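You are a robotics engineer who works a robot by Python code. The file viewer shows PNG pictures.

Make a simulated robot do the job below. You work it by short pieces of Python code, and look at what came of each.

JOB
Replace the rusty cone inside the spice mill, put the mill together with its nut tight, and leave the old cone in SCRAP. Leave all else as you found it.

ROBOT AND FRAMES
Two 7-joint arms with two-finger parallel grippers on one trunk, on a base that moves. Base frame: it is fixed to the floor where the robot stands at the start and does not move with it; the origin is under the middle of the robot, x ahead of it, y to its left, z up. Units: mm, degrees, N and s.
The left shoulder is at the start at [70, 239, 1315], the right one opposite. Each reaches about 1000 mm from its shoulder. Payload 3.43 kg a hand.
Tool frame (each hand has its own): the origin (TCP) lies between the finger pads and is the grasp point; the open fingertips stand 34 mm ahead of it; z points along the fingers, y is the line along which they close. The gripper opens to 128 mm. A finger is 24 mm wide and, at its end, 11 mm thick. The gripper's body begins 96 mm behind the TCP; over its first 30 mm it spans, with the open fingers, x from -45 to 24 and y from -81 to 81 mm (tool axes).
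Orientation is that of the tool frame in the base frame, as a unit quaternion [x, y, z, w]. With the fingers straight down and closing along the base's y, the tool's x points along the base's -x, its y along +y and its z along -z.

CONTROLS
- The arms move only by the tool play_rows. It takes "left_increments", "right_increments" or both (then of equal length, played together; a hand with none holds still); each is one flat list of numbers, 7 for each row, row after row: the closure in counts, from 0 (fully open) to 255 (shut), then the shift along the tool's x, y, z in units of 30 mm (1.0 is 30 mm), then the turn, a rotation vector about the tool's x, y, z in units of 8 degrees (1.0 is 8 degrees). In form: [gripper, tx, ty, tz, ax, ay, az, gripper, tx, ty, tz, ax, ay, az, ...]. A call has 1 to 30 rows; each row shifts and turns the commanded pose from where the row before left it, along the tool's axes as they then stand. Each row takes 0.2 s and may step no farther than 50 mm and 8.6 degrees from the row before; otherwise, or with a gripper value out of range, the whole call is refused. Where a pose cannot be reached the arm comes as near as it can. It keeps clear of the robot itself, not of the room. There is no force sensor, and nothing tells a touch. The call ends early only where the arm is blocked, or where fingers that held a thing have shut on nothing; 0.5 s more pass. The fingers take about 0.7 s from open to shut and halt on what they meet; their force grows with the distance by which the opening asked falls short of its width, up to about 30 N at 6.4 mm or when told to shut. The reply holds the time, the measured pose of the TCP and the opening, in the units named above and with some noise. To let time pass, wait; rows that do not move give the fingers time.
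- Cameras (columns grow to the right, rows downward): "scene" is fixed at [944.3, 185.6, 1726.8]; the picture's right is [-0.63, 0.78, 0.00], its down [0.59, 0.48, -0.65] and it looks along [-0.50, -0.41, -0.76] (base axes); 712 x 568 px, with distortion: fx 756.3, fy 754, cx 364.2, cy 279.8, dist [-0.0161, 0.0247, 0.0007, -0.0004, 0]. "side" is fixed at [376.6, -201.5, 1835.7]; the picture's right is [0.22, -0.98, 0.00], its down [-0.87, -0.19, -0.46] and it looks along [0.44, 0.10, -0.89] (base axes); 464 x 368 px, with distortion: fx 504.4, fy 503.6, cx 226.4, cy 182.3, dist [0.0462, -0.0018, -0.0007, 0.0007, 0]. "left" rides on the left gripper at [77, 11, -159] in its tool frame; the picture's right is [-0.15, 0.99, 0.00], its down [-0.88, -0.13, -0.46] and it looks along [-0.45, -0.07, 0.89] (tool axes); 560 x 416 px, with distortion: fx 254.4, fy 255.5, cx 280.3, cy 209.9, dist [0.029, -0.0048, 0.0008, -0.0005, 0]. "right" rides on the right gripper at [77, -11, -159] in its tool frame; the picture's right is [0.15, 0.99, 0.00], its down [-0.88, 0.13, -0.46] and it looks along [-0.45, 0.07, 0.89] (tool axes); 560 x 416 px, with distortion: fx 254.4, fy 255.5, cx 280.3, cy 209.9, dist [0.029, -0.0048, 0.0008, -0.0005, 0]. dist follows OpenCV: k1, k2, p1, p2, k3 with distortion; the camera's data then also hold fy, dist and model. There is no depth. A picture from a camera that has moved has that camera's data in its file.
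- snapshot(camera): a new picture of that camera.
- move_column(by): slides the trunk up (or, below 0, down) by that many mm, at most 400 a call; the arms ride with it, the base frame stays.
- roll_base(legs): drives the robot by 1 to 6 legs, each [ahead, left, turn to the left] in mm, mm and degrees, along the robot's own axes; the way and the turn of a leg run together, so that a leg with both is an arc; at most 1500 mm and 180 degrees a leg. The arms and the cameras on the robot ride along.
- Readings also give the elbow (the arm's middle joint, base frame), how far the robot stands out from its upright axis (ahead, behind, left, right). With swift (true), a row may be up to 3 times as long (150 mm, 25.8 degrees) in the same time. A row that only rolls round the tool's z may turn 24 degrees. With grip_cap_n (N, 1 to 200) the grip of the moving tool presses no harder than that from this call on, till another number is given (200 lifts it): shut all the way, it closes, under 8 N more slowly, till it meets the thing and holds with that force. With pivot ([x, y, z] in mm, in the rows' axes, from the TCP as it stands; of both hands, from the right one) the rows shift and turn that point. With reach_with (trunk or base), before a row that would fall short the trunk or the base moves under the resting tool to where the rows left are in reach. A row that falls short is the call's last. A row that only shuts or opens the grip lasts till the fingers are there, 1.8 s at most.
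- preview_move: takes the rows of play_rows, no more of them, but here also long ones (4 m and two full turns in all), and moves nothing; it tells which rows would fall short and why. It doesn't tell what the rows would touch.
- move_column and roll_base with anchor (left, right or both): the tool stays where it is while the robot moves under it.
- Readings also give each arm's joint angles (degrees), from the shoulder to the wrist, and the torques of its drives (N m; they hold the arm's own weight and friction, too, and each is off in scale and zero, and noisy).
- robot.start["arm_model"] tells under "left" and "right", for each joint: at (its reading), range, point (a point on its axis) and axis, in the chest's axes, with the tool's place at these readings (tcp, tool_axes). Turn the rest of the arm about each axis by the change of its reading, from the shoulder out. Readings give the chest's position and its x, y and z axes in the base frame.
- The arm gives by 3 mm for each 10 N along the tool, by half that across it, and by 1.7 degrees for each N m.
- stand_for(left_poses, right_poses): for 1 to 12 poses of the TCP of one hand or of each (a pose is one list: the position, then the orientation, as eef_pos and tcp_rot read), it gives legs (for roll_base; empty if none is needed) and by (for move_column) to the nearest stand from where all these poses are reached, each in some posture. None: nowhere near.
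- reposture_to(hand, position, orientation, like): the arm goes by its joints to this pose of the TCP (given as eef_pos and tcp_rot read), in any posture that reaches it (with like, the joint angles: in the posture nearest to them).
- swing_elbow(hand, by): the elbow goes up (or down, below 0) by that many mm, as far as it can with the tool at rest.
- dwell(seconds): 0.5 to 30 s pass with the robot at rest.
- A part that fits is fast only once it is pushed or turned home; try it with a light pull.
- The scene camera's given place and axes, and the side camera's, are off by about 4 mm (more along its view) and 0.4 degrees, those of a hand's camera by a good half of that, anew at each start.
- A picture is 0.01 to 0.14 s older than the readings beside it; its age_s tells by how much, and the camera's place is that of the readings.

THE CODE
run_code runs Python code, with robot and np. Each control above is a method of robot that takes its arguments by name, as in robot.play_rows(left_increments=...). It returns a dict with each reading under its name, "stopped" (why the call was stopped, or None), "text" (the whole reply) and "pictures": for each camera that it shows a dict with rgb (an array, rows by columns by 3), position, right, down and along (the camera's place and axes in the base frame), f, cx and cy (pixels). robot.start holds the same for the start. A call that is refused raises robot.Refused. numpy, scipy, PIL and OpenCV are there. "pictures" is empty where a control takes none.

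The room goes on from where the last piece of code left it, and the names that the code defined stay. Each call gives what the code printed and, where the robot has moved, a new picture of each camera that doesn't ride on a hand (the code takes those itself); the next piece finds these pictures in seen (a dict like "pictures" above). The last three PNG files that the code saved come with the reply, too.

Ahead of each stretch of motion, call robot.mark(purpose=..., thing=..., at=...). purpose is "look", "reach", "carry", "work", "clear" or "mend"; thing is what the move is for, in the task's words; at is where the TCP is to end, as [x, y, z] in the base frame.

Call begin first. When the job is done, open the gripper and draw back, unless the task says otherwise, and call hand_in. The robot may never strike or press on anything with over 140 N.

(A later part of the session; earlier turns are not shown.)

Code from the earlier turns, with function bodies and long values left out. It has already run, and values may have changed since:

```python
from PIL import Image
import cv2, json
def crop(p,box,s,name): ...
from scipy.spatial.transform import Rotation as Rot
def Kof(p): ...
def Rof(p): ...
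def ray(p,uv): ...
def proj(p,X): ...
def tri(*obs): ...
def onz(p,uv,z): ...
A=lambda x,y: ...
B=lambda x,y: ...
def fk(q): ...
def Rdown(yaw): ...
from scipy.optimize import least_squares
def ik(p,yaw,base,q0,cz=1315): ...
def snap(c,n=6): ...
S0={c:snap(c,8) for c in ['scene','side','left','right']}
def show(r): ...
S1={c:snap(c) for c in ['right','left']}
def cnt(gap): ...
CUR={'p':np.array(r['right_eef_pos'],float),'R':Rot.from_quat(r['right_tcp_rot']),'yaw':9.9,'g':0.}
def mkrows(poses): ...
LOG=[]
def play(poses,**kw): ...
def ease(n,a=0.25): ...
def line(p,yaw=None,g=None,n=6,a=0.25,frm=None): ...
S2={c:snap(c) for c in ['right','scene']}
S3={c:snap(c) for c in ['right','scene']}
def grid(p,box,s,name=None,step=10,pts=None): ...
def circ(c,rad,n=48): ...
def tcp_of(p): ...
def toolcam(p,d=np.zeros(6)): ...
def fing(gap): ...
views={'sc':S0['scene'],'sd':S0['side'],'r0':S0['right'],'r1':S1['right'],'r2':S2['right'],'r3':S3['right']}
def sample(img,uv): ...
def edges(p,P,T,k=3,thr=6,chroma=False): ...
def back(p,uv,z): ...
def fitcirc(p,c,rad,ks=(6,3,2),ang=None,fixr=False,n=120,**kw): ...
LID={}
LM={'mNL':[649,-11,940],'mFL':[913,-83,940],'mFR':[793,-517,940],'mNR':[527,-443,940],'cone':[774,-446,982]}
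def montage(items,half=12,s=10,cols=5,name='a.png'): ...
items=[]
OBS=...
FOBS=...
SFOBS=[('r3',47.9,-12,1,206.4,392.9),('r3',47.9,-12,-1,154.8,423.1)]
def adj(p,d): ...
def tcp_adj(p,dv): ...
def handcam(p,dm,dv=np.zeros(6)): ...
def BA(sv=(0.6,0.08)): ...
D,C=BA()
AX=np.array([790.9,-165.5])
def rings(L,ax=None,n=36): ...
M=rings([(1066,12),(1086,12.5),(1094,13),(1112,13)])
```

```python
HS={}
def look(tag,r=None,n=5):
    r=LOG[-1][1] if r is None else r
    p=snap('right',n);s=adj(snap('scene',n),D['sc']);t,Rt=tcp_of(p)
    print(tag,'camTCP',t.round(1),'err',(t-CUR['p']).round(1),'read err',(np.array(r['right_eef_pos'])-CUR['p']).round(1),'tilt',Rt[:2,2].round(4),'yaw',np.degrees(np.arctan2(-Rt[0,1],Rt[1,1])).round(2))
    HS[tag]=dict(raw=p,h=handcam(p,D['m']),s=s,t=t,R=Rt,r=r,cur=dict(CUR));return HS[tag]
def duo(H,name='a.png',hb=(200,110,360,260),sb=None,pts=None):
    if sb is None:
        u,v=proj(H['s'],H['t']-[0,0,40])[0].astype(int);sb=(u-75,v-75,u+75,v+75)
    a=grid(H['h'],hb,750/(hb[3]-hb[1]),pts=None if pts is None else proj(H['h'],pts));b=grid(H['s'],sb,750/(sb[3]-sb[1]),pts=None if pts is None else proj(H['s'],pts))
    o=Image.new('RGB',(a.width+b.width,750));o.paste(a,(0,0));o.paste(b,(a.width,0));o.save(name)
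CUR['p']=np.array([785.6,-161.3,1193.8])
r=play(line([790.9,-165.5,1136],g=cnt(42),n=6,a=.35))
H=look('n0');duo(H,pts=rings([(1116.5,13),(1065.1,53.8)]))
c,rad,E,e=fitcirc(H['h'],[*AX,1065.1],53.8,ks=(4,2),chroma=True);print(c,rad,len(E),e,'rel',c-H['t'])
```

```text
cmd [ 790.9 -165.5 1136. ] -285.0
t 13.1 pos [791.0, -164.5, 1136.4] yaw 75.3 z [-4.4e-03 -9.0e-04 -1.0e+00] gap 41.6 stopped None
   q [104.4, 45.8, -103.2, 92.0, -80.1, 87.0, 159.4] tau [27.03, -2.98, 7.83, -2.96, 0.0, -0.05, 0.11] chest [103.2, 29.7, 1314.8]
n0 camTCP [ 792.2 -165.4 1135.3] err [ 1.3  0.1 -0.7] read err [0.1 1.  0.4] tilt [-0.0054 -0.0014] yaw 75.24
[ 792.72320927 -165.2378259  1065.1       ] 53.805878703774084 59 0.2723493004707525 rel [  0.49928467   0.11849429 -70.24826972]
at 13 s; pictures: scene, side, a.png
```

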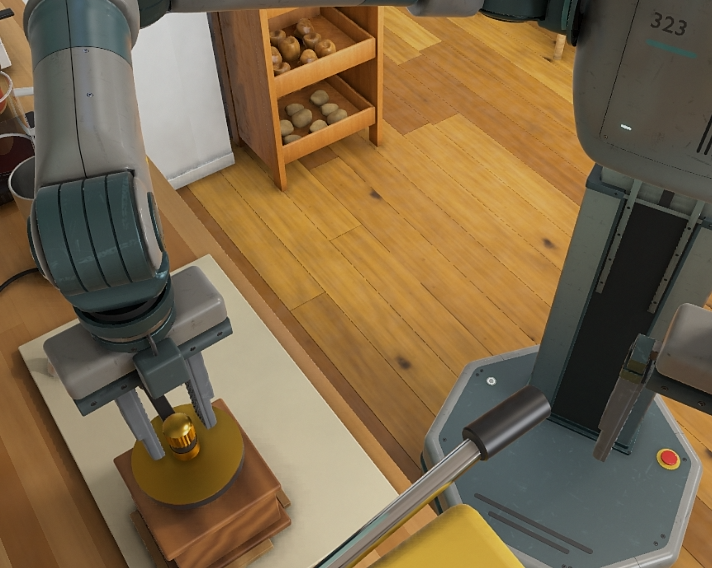

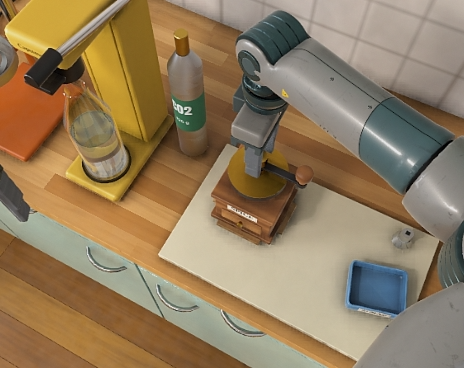

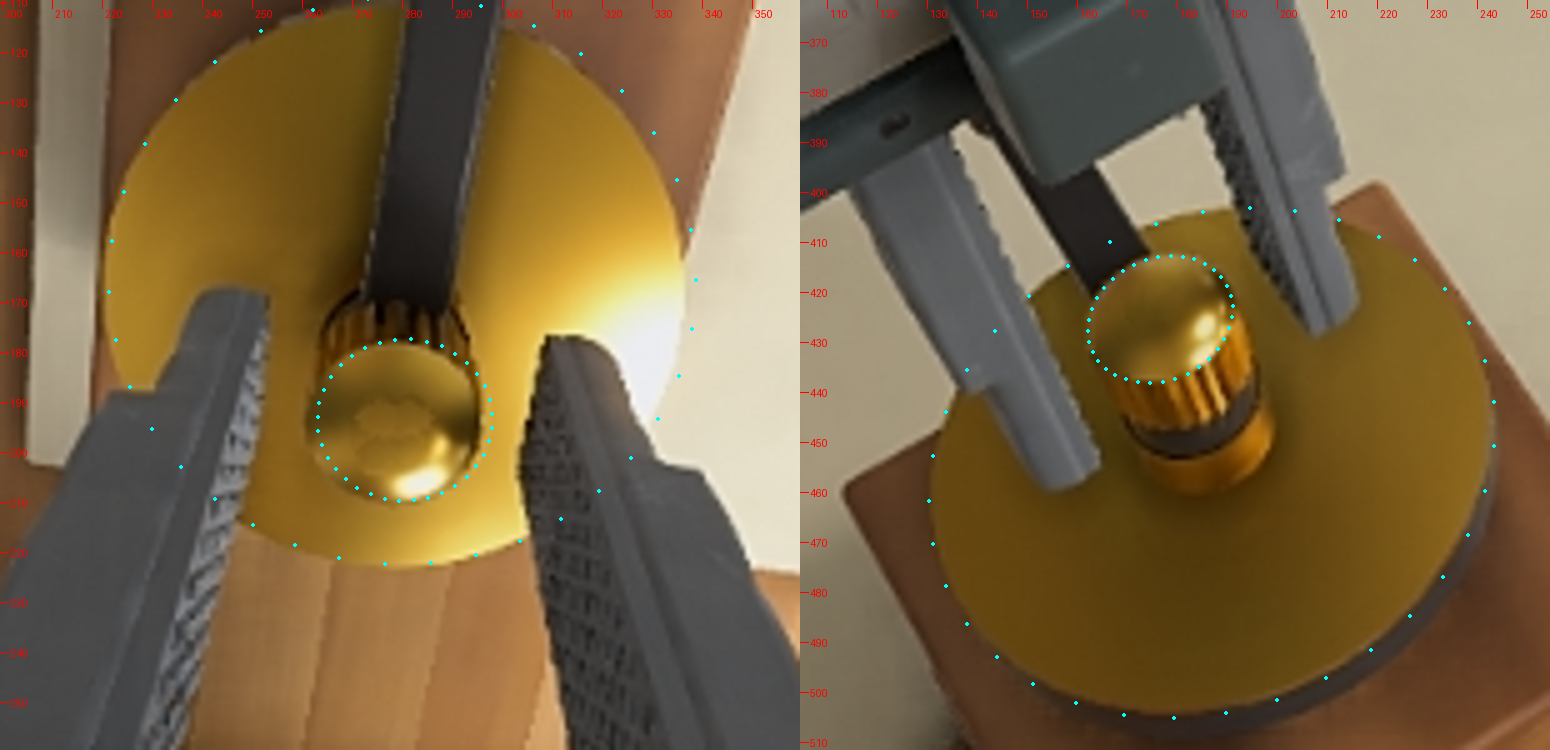

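```python
robot.mark(purpose='work',thing='nut of the spice mill',at=[791,-165,1136])
p=CUR['p']+[0.4,0,0]
r=play([(p,-285,255),(p,-285,255)])
H=look('n1');duo(H,'a.png')
r=play(line(p,-255,n=4,a=.3))
H=look('n2');duo(H,'b.png')
```

```text
cmd [ 791.3 -165.5 1136. ] -285
t 13.9 pos [791.4, -164.6, 1136.3] yaw 75.3 z [-4.4e-03 -9.0e-04 -1.0e+00] gap 25.8 stopped None
   q [104.4, 45.8, -103.2, 92.0, -80.1, 86.9, 159.4] tau [27.39, -3.13, 7.64, -1.95, 0.2, 0.43, 0.19] chest [103.3, 29.9, 1314.8]
n1 camTCP [ 792.6 -165.4 1135.3] err [ 1.3  0.1 -0.7] read err [0.1 0.9 0.3] tilt [-0.0049 -0.001 ] yaw 75.23
cmd [ 791.3 -165.5 1136. ] -255.0
t 15.2 pos [791.5, -164.6, 1136.4] yaw 104.95 z [-0.0016  0.0012 -1.    ] gap 25.8 stopped None
   q [103.0, 46.1, -101.0, 92.1, -81.1, 88.1, 130.0] tau [28.42, -1.64, 9.38, -2.51, -0.23, 0.17, 0.1] chest [103.4, 29.1, 1313.4]
n2 camTCP [ 792.5 -165.1 1135.2] err [ 1.2  0.4 -0.8] read err [0.2 0.9 0.4] tilt [-0.0021  0.0003] yaw 104.93
at 15 s; pictures: scene, side, a.png, b.png
```

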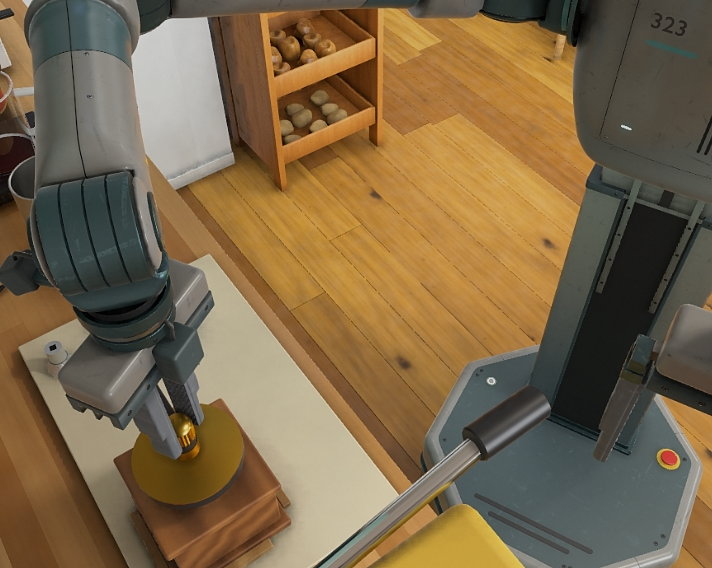

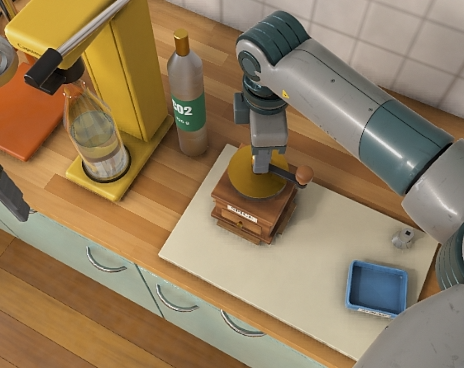

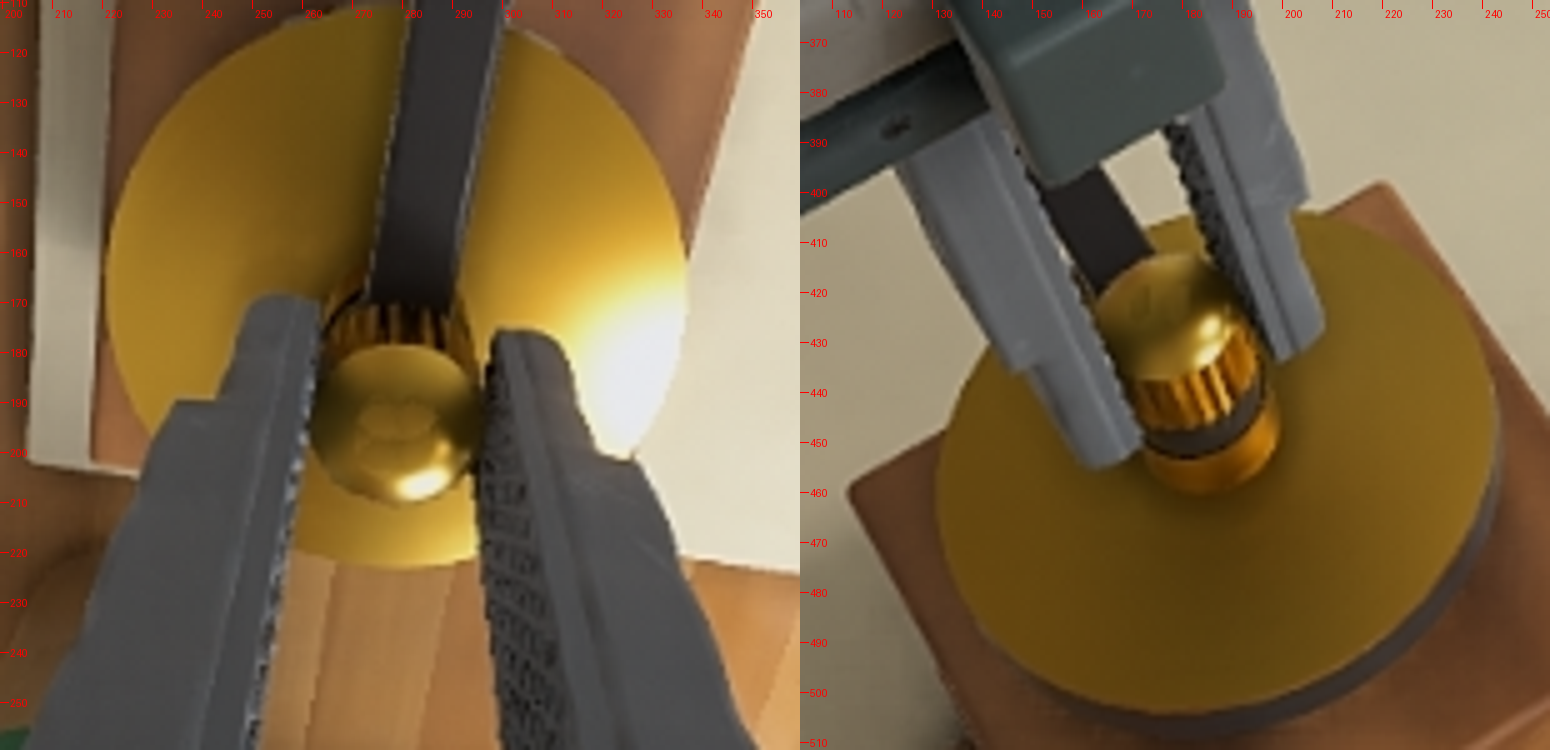

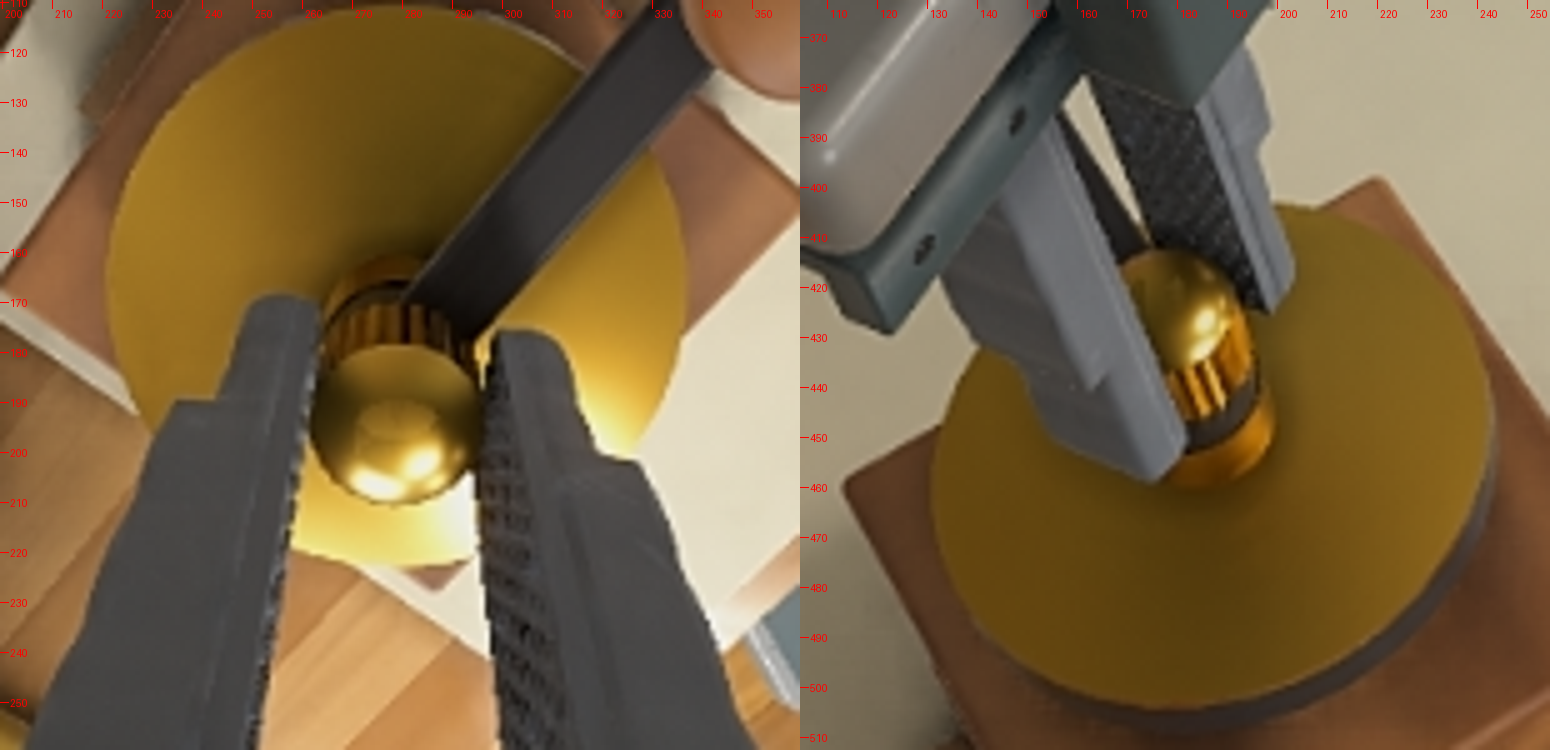

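```python
def lidrel(H,z=1065.1):
    c,rad,E,e=fitcirc(H['h'],[*AX,z],53.8,ks=(4,2),chroma=True);print('  lid',c.round(2),round(rad,2),len(E),round(e,2),'rel',(c-H['t']).round(2));return E
for k in('n1','n2'):lidrel(HS[k])
pl=line(CUR['p']+[0,0,1.5],-105,n=10,a=.2)
try: r=play(pl)
except robot.Refused as e:
    print(e);r=play(line(CUR['p']+[0,0,1.5],-105,n=19,a=.06))
H=look('n3');duo(H,'a.png');lidrel(H)
```

```text
lid [ 792.85 -164.95 1065.1 ] 53.93 57 0.25 rel [  0.24   0.45 -70.18]
  lid [ 792.01 -164.05 1065.1 ] 53.09 55 0.25 rel [ -0.5    1.03 -70.08]
cmd [ 791.3 -165.5 1137.5] -105.0
t 17.7 pos [791.4, -164.0, 1136.8] yaw -104.79 z [ 0.0012 -0.0016 -1.    ] gap 25.8 stopped None
   q [99.7, 46.4, -95.7, 92.3, -83.6, 90.9, -19.6] tau [28.38, -1.05, 9.11, -2.32, -0.24, 0.29, 0.09] chest [103.3, 29.1, 1313.5]
n3 camTCP [ 791.2 -166.  1136.3] err [-0.1 -0.5 -1.2] read err [ 0.1  1.5 -0.7] tilt [ 0.0017 -0.0021] yaw -104.86
  lid [ 790.78 -166.46 1065.1 ] 53.7 48 0.22 rel [ -0.38  -0.49 -71.24]
at 18 s; pictures: scene, side, a.png
```

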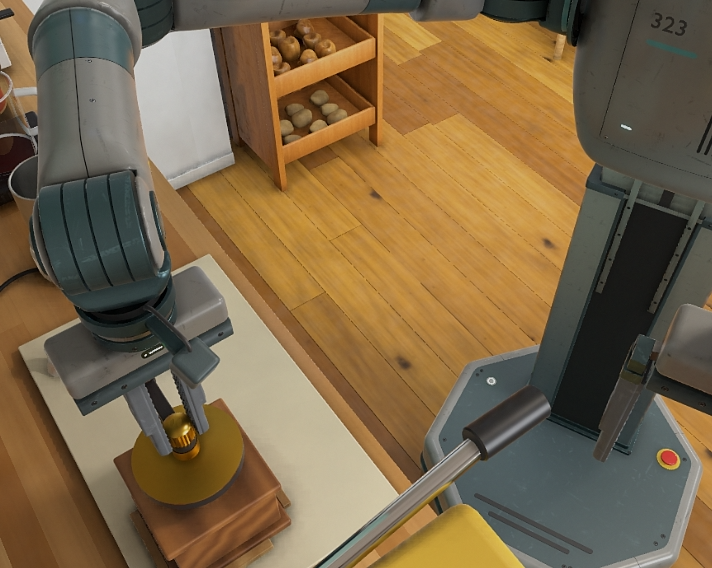

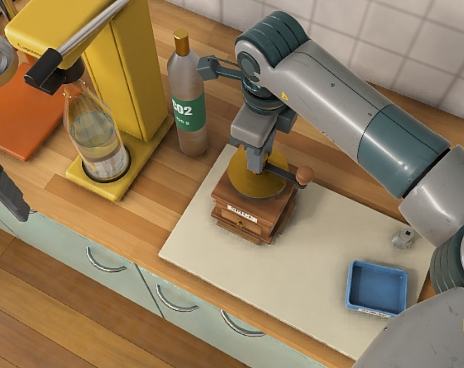

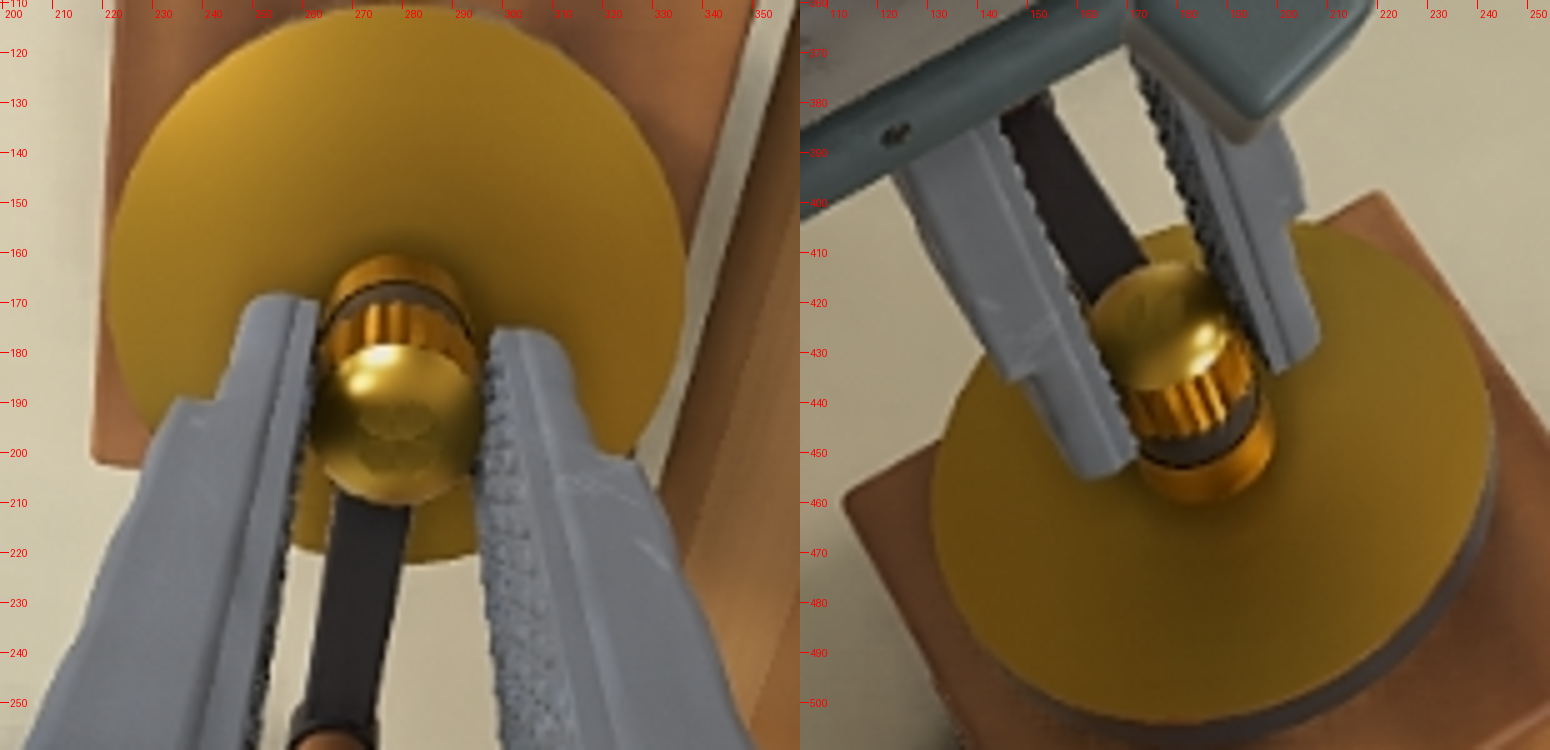

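```python
r=play(line(CUR['p']+[0,0,1.8],38,n=10,a=.2))
H=look('n4');duo(H,'a.png');lidrel(H)
def strip(tags,box=(150,395,210,470),s=7,name='b.png',key='s'):
    ims=[grid(HS[t][key],box,s,step=5) for t in tags];o=Image.new('RGB',(sum(i.width for i in ims),ims[0].height))
    for i,im in enumerate(ims):o.paste(im,(i*im.width,0))
    o.save(name)
def shift(H,box=(200,490,300,560),ref=None):
    a=cv2.cvtColor((S0['scene'] if ref is None else ref)['f32'],cv2.COLOR_RGB2GRAY)[box[1]:box[3],box[0]:box[2]];b=cv2.cvtColor(H['s']['f32'],cv2.COLOR_RGB2GRAY)[box[1]:box[3],box[0]:box[2]]
    hp=lambda x:np.log(x+10)-cv2.GaussianBlur(np.log(x+10),(0,0),3)
    W=np.eye(2,3,dtype=np.float32);cc,W=cv2.findTransformECC(hp(a),hp(b),W,cv2.MOTION_TRANSLATION,(3,100,1e-5),None,3);return W[:,2].round(2),round(cc,2)
for k in('n0','n1','n2','n3','n4'):print(k,shift(HS[k]))
strip(['n1','n3','n4'])
```

```text
cmd [ 791.3 -165.5 1139.3] 38.0
t 20.2 pos [789.8, -165.2, 1136.9] yaw 38.17 z [ 1.9e-03  7.0e-04 -1.0e+00] gap 25.8 stopped None
   q [97.2, 46.6, -91.4, 92.3, -85.1, 93.4, -162.4] tau [32.79, -2.33, 11.11, -1.94, 0.13, 0.25, 0.08] chest [104.3, 28.5, 1312.3]
n4 camTCP [ 792.2 -166.2 1137.6] err [ 0.9 -0.7 -1.7] read err [-1.5  0.3 -2.4] tilt [0.0005 0.0001] yaw 38.22
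  lid [ 793.93 -164.92 1065.1 ] 54.41 60 0.31 rel [  1.76   1.29 -72.53]
n0 (array([-0.02, -0.12], dtype=float32), 0.93)
n1 (array([ 0.02, -0.14], dtype=float32), 0.93)
n2 (array([ 0.01, -0.13], dtype=float32), 0.93)
n3 (array([-0.01, -0.16], dtype=float32), 0.93)
n4 (array([-0.22, -0.43], dtype=float32), 0.89)
at 20 s; pictures: scene, side, a.png, b.png
```

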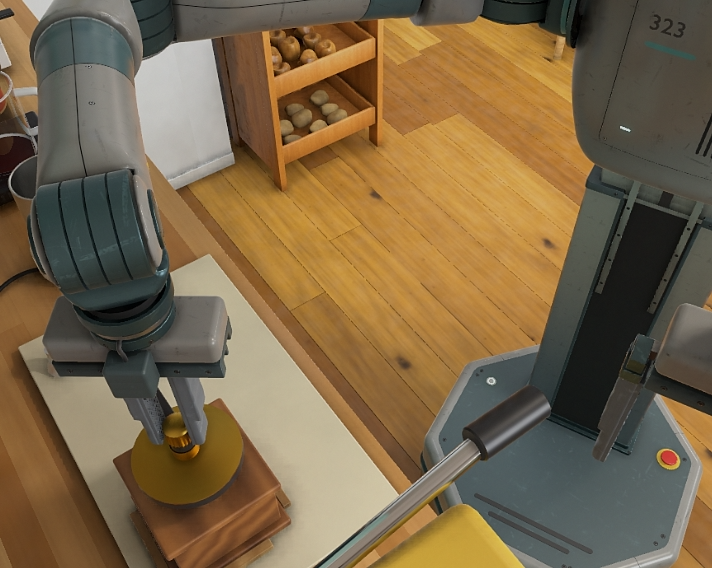

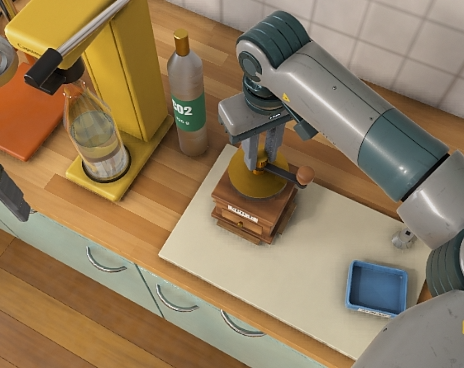

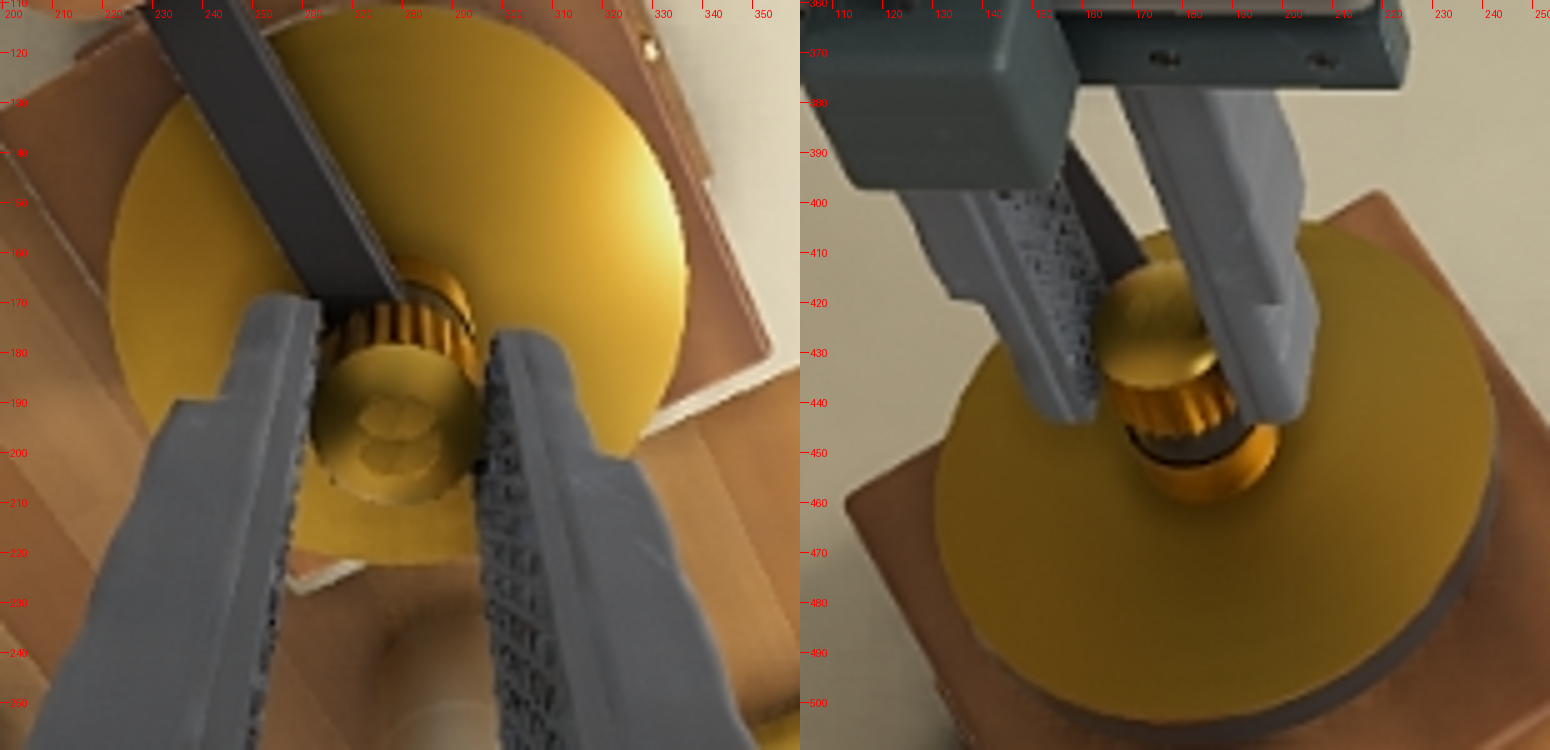

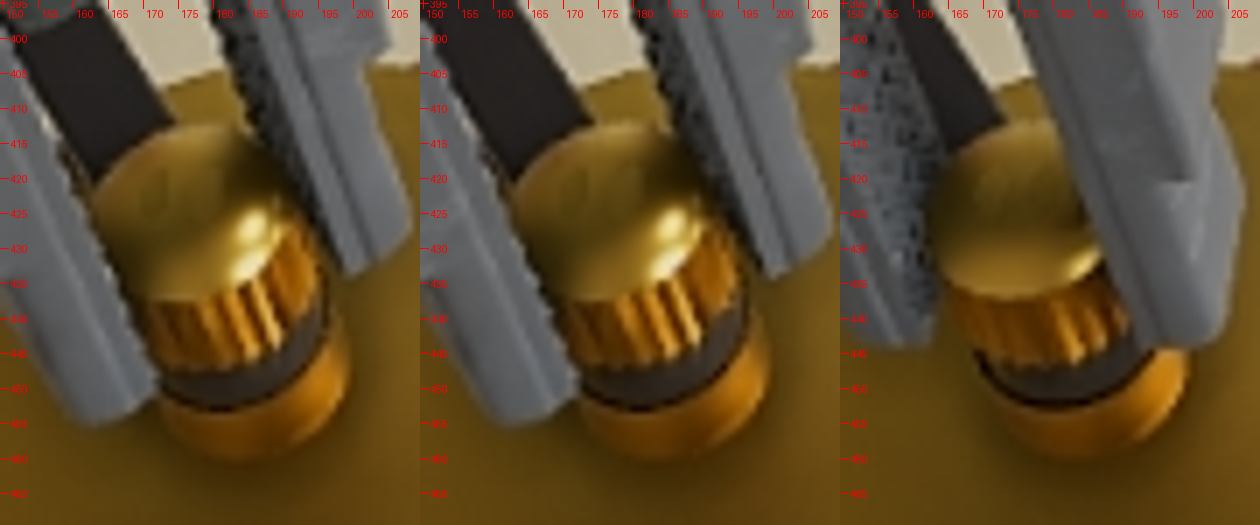

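```python
p=np.array([791.3,-165.5,1136.8])
pl=[(p,38,255),(p,38,cnt(40))]+line(p,-285,cnt(40),n=17,a=.15,frm=(p,38,cnt(40)))+[(p,-285,cnt(40)),(p,-285,255)]
r=play(pl)
H=look('n5');lidrel(H);print(shift(H))
r=play(line(p+[0,0,2.0],-105,n=11,a=.2))
H=look('n6');duo(H,'a.png');lidrel(H);print(shift(H))
strip(['n1','n5','n6'])
```

```text
cmd [ 791.3 -165.5 1136.8] -285
t 25.2 pos [790.0, -165.0, 1136.7] yaw 75.46 z [ 0.0019  0.004  -1.    ] gap 25.5 stopped None
   q [103.5, 46.1, -101.7, 92.2, -80.9, 87.5, 159.5] tau [27.23, -2.7, 7.52, -1.96, 0.16, 0.45, 0.23] chest [102.7, 29.6, 1315.5]
n5 camTCP [ 791.5 -165.3 1136.2] err [ 0.2  0.2 -0.6] read err [-1.3  0.5 -0.1] tilt [0.0001 0.0029] yaw 75.37
  lid [ 791.71 -165.18 1065.1 ] 53.93 62 0.27 rel [ 1.800e-01  7.000e-02 -7.113e+01]
(array([-0.21, -0.46], dtype=float32), 0.9)
cmd [ 791.3 -165.5 1138.8] -105.0
t 28.0 pos [790.0, -165.0, 1137.2] yaw -104.79 z [-0.0016 -0.0012 -1.    ] gap 25.5 stopped None
   q [99.5, 46.4, -95.2, 92.3, -83.7, 91.3, -19.7] tau [30.08, -2.85, 10.25, -1.6, 0.41, 0.16, 0.12] chest [104.1, 28.1, 1314.3]
n6 camTCP [ 790.4 -165.  1138.7] err [-0.9  0.5 -0.1] read err [-1.3  0.5 -1.6] tilt [ 0.0014 -0.0003] yaw -104.69
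  lid [ 790.31 -165.44 1065.1 ] 54.06 60 0.26 rel [ -0.14  -0.42 -73.61]
(array([-0.21, -0.46], dtype=float32), 0.9)
at 28 s; pictures: scene, side, a.png, b.png
```

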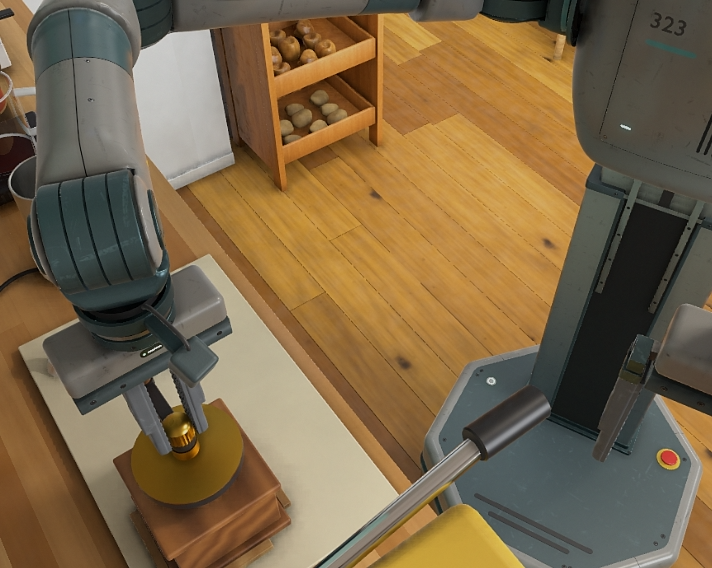

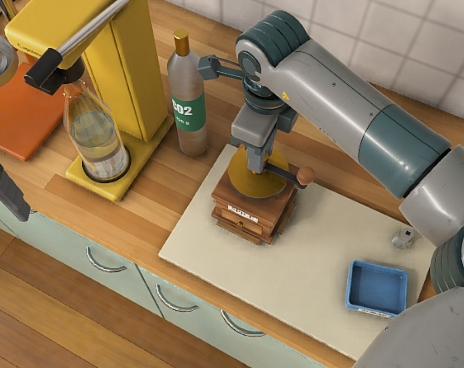

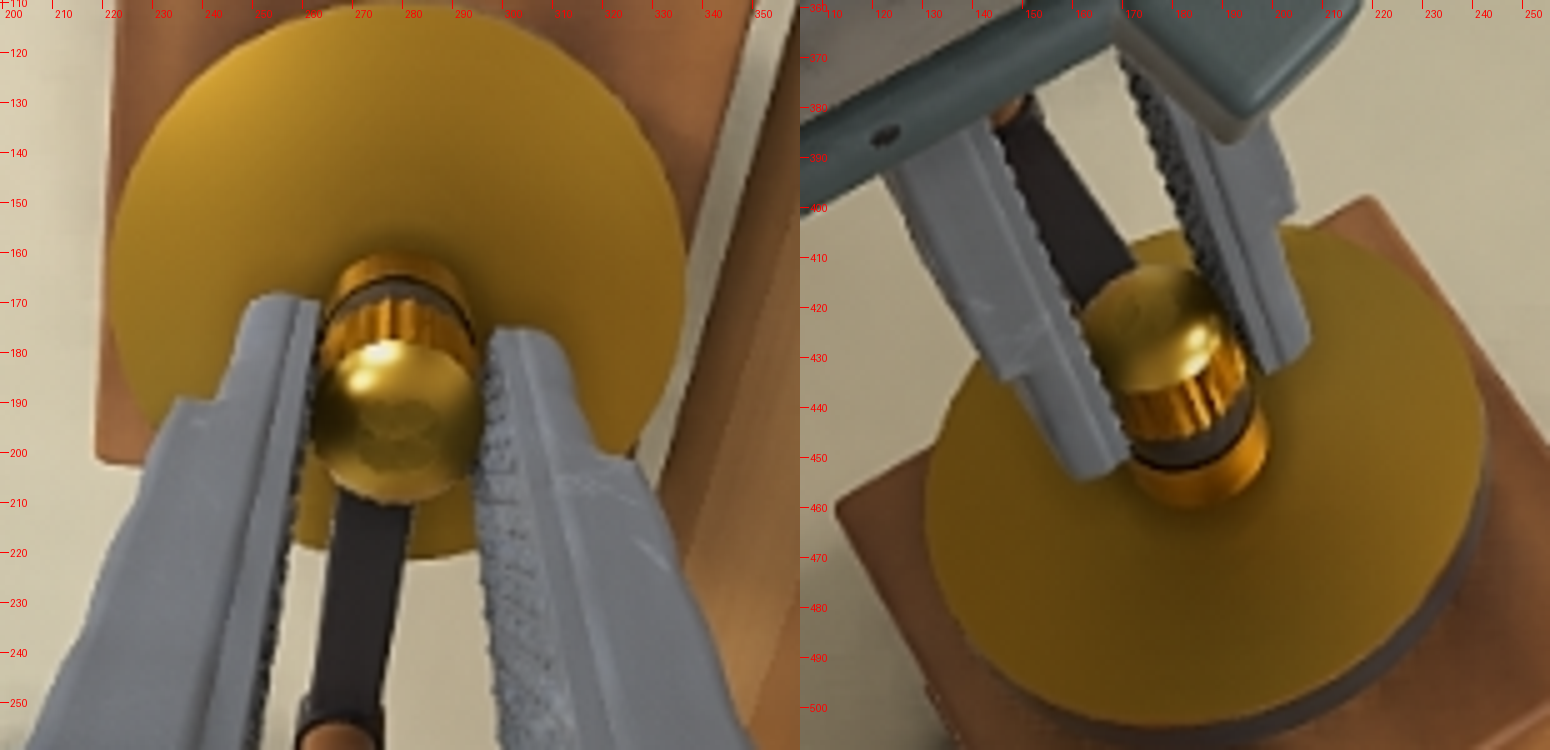

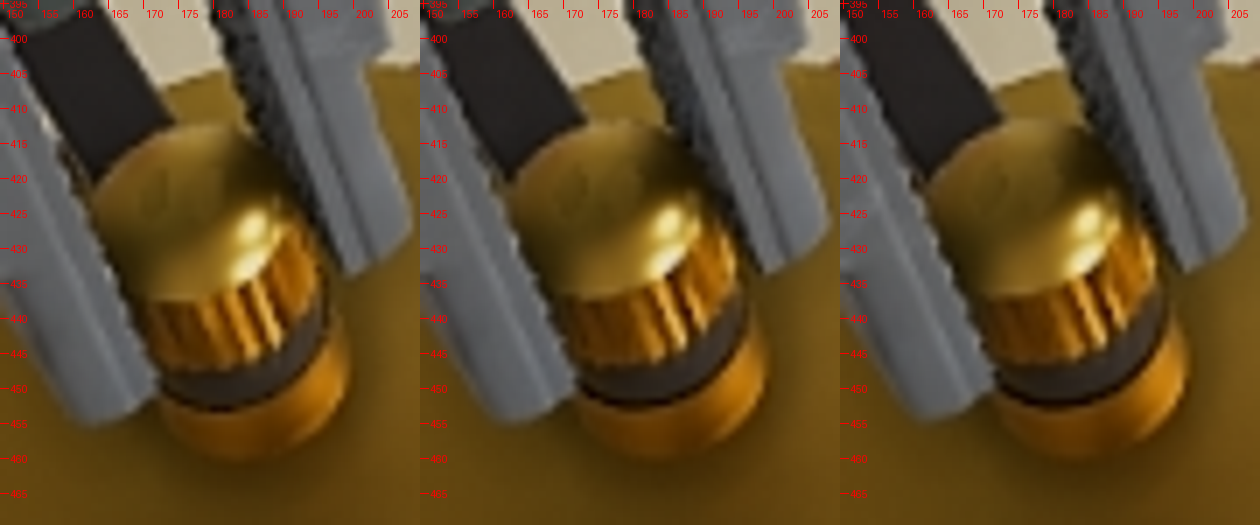

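```python
r=play(line(CUR['p']+[0,0,1.5],38,n=10,a=.2))
H=look('n7');duo(H,'a.png');lidrel(H);print(shift(H))
strip(['n0','n4','n7'])
```

```text
cmd [ 791.3 -165.5 1140.3] 38.0
t 30.4 pos [791.9, -164.1, 1137.6] yaw 38.28 z [ 0.  0. -1.] gap 25.5 stopped None
   q [96.9, 46.6, -91.0, 92.4, -85.4, 93.5, -162.3] tau [31.34, -1.69, 11.17, -1.68, 0.28, 0.21, 0.06] chest [104.4, 28.1, 1314.2]
n7 camTCP [ 792.6 -165.  1136.8] err [ 1.3  0.5 -3.5] read err [ 0.6  1.4 -2.7] tilt [0.001  0.0004] yaw 38.14
  lid [ 792.65 -165.48 1065.1 ] 53.63 53 0.26 rel [ 2.000e-02 -4.500e-01 -7.168e+01]
(array([-0.2 , -0.45], dtype=float32), 0.9)
at 30 s; pictures: scene, side, a.png, b.png
```

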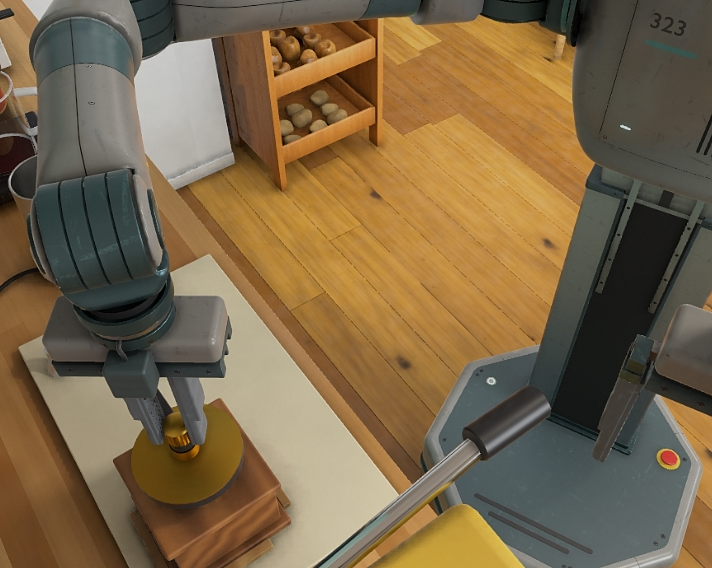

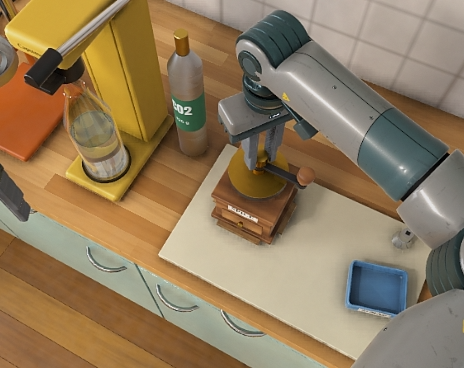

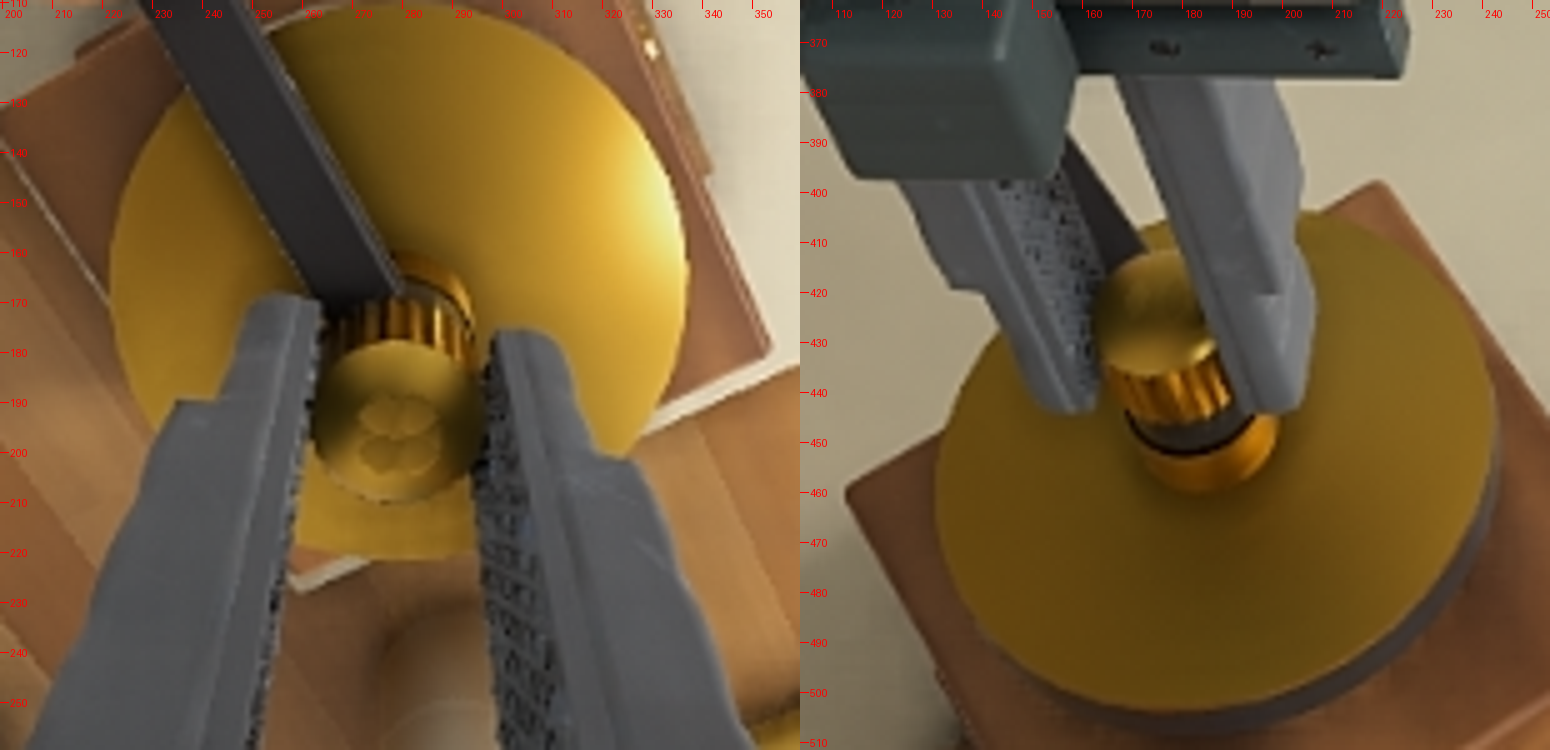

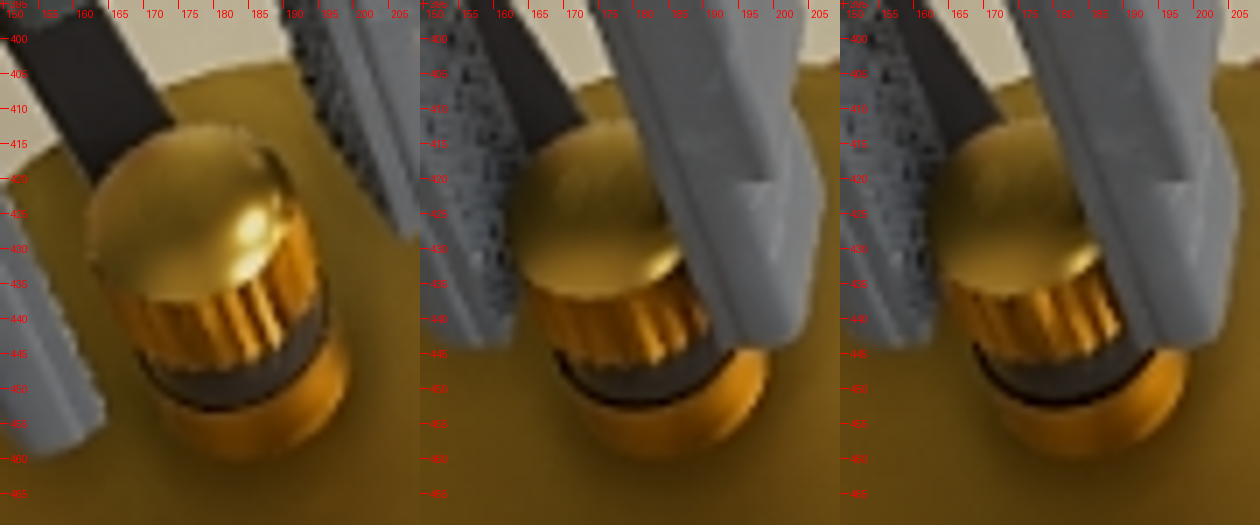

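```python
r=play(line(CUR['p']+[0,0,3.5],n=3,a=.3))
H=look('n8');duo(H,'a.png');lidrel(H);print(shift(H))
strip(['n4','n7','n8'])
```

```text
cmd [ 791.3 -165.5 1143.8] 38.0
t 31.5 pos [792.6, -166.0, 1139.9] yaw 38.07 z [-0.0013  0.0038 -1.    ] gap 25.5 stopped None
   q [97.0, 46.7, -90.9, 92.3, -85.2, 93.7, -162.4] tau [35.1, -1.94, 12.48, -1.66, 0.0, 0.19, 0.2] chest [104.7, 29.0, 1315.7]
n8 camTCP [ 791.8 -166.3 1138.6] err [ 0.5 -0.8 -5.2] read err [ 1.3 -0.5 -3.9] tilt [-0.0029  0.0032] yaw 38.13
  lid [ 792.77 -165.24 1065.1 ] 54.4 47 0.23 rel [  0.96   1.05 -73.52]
(array([-0.57, -1.04], dtype=float32), 0.86)
at 31 s; pictures: scene, side, a.png, b.png
```

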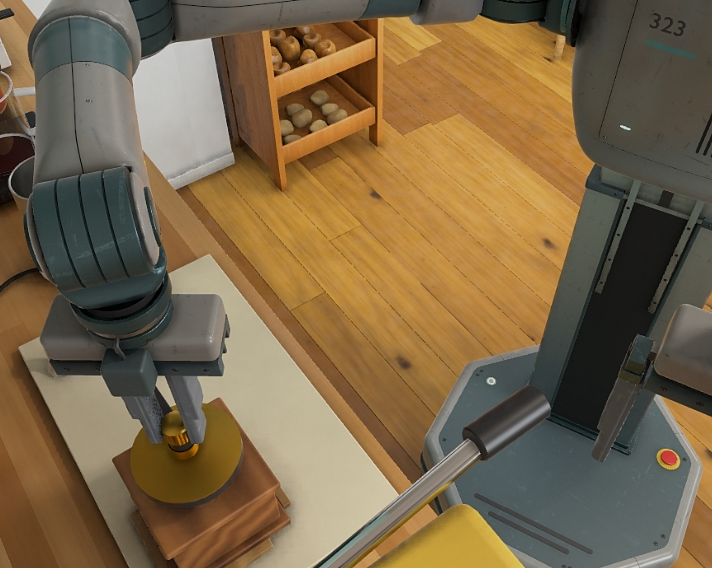

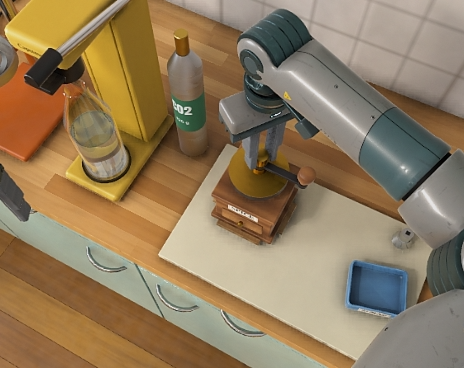

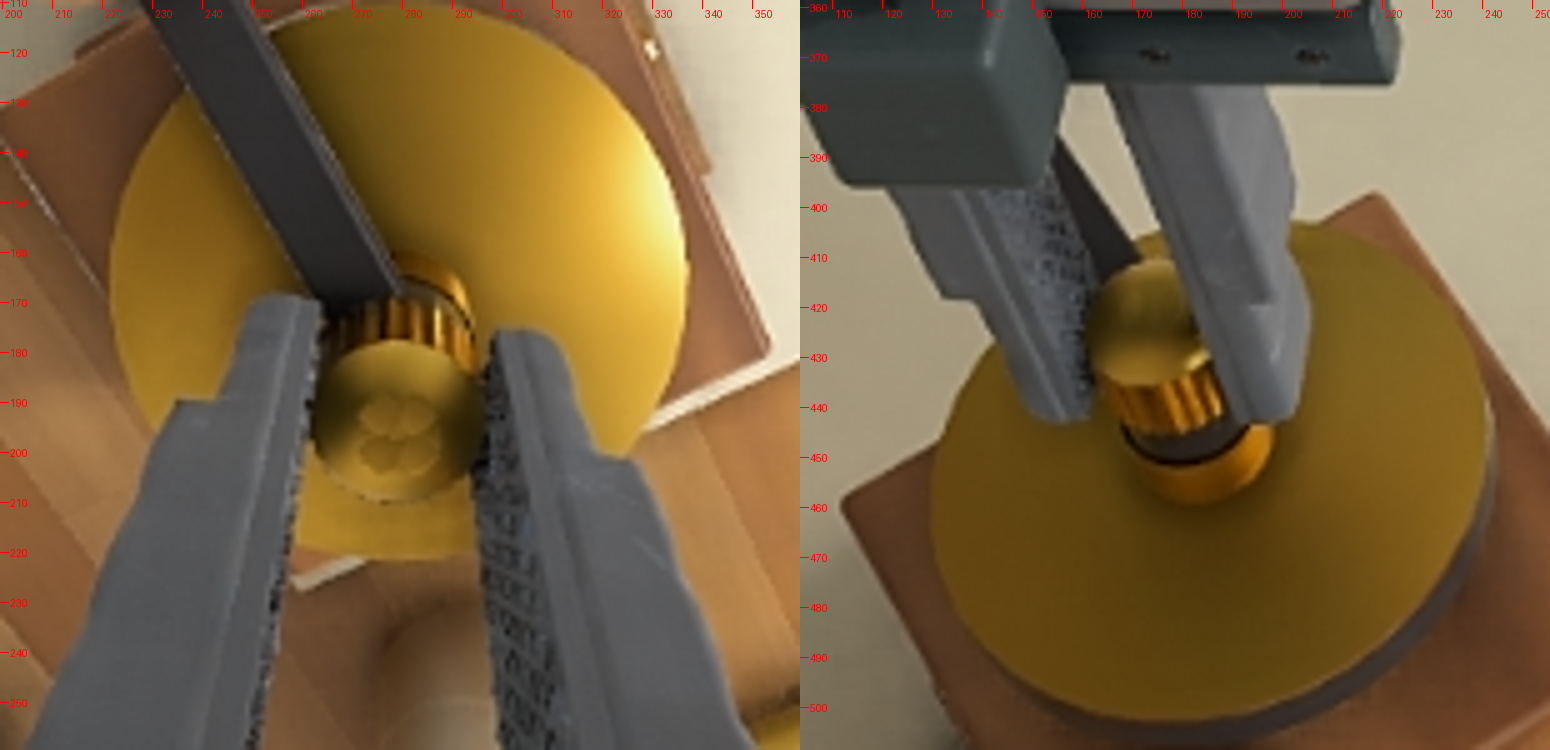

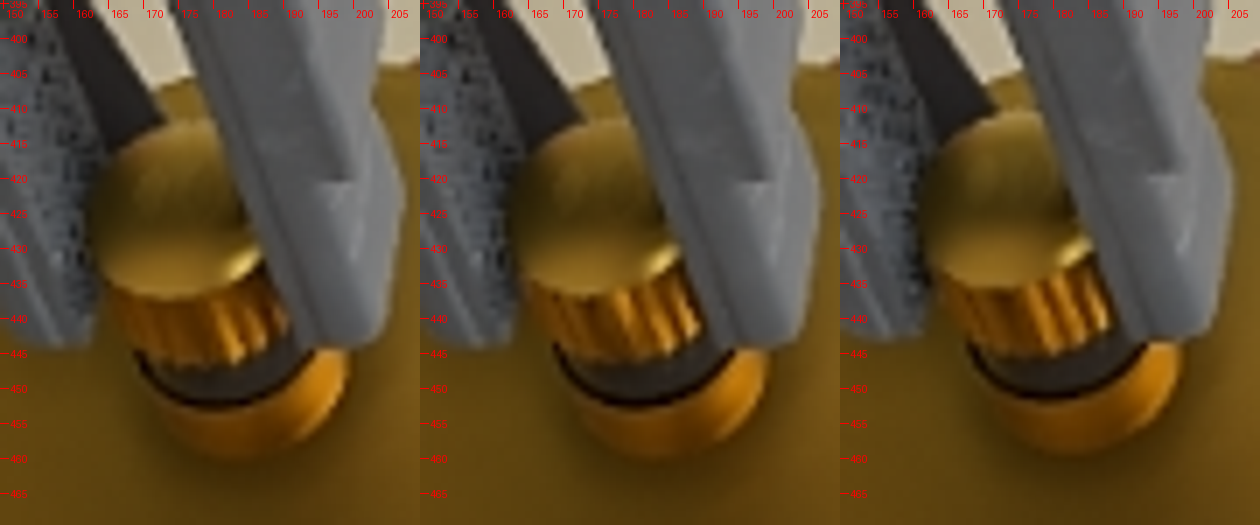

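```python
strip(['n1','n2','n3','n4'],(255,155,305,215),7,'a.png','h')
strip(['n5','n6','n7','n8'],(255,155,305,215),7,'b.png','h')
for a,b in [('n1','n3'),('n1','n5'),('n5','n6'),('n3','n6'),('n4','n7'),('n7','n8')]:
    print(a,b,'nut top edge',shift(HS[b],(162,410,175,424),HS[a]['s']),'hub',shift(HS[b],(172,450,190,462),HS[a]['s']))
```

```text
n1 n3 nut top edge (array([-0.2 , -0.22], dtype=float32), 0.99) hub (array([ 0.01, -0.02], dtype=float32), 0.99)
n1 n5 nut top edge (array([-1.04, -0.23], dtype=float32), 0.97) hub (array([-0.31, -0.21], dtype=float32), 0.95)
n5 n6 nut top edge (array([-0.15, -0.24], dtype=float32), 0.99) hub (array([ 0.03, -0.05], dtype=float32), 0.99)
n3 n6 nut top edge (array([-0.99, -0.29], dtype=float32), 0.96) hub (array([-0.26, -0.23], dtype=float32), 0.96)
n4 n7 nut top edge (array([-0.19, -0.46], dtype=float32), 0.97) hub (array([ 0.17, -0.15], dtype=float32), 0.98)
Traceback (most recent call last):
  File "code20", line 5, in <module>
    print(a,b,'nut top edge',shift(HS[b],(162,410,175,424),HS[a]['s']),'hub',shift(HS[b],(172,450,190,462),HS[a]['s']))
                                                                             ~~~~~^^^^^^^^^^^^^^^^^^^^^^^^^^^^^^^^^^^^
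  File "code16", line 11, in shift
    W=np.eye(2,3,dtype=np.float32);cc,W=cv2.findTransformECC(hp(a),hp(b),W,cv2.MOTION_TRANSLATION,(3,100,1e-5),None,3);return W[:,2].round(2),round(cc,2)
                                        ~~~~~~~~~~~~~~~~~~~~^^^^^^^^^^^^^^^^^^^^^^^^^^^^^^^^^^^^^^^^^^^^^^^^^^^^^^^^^^
cv2.error: OpenCV(4.12.0) /io/opencv/modules/video/src/ecc.cpp:589: error: (-7:Iterations do not converge) The algorithm stopped before its convergence. The correlation is going to be minimized. Images may be uncorrelated or non-overlapped in function 'findTransformECC'
at 31 s; pictures: a.png, b.png
```

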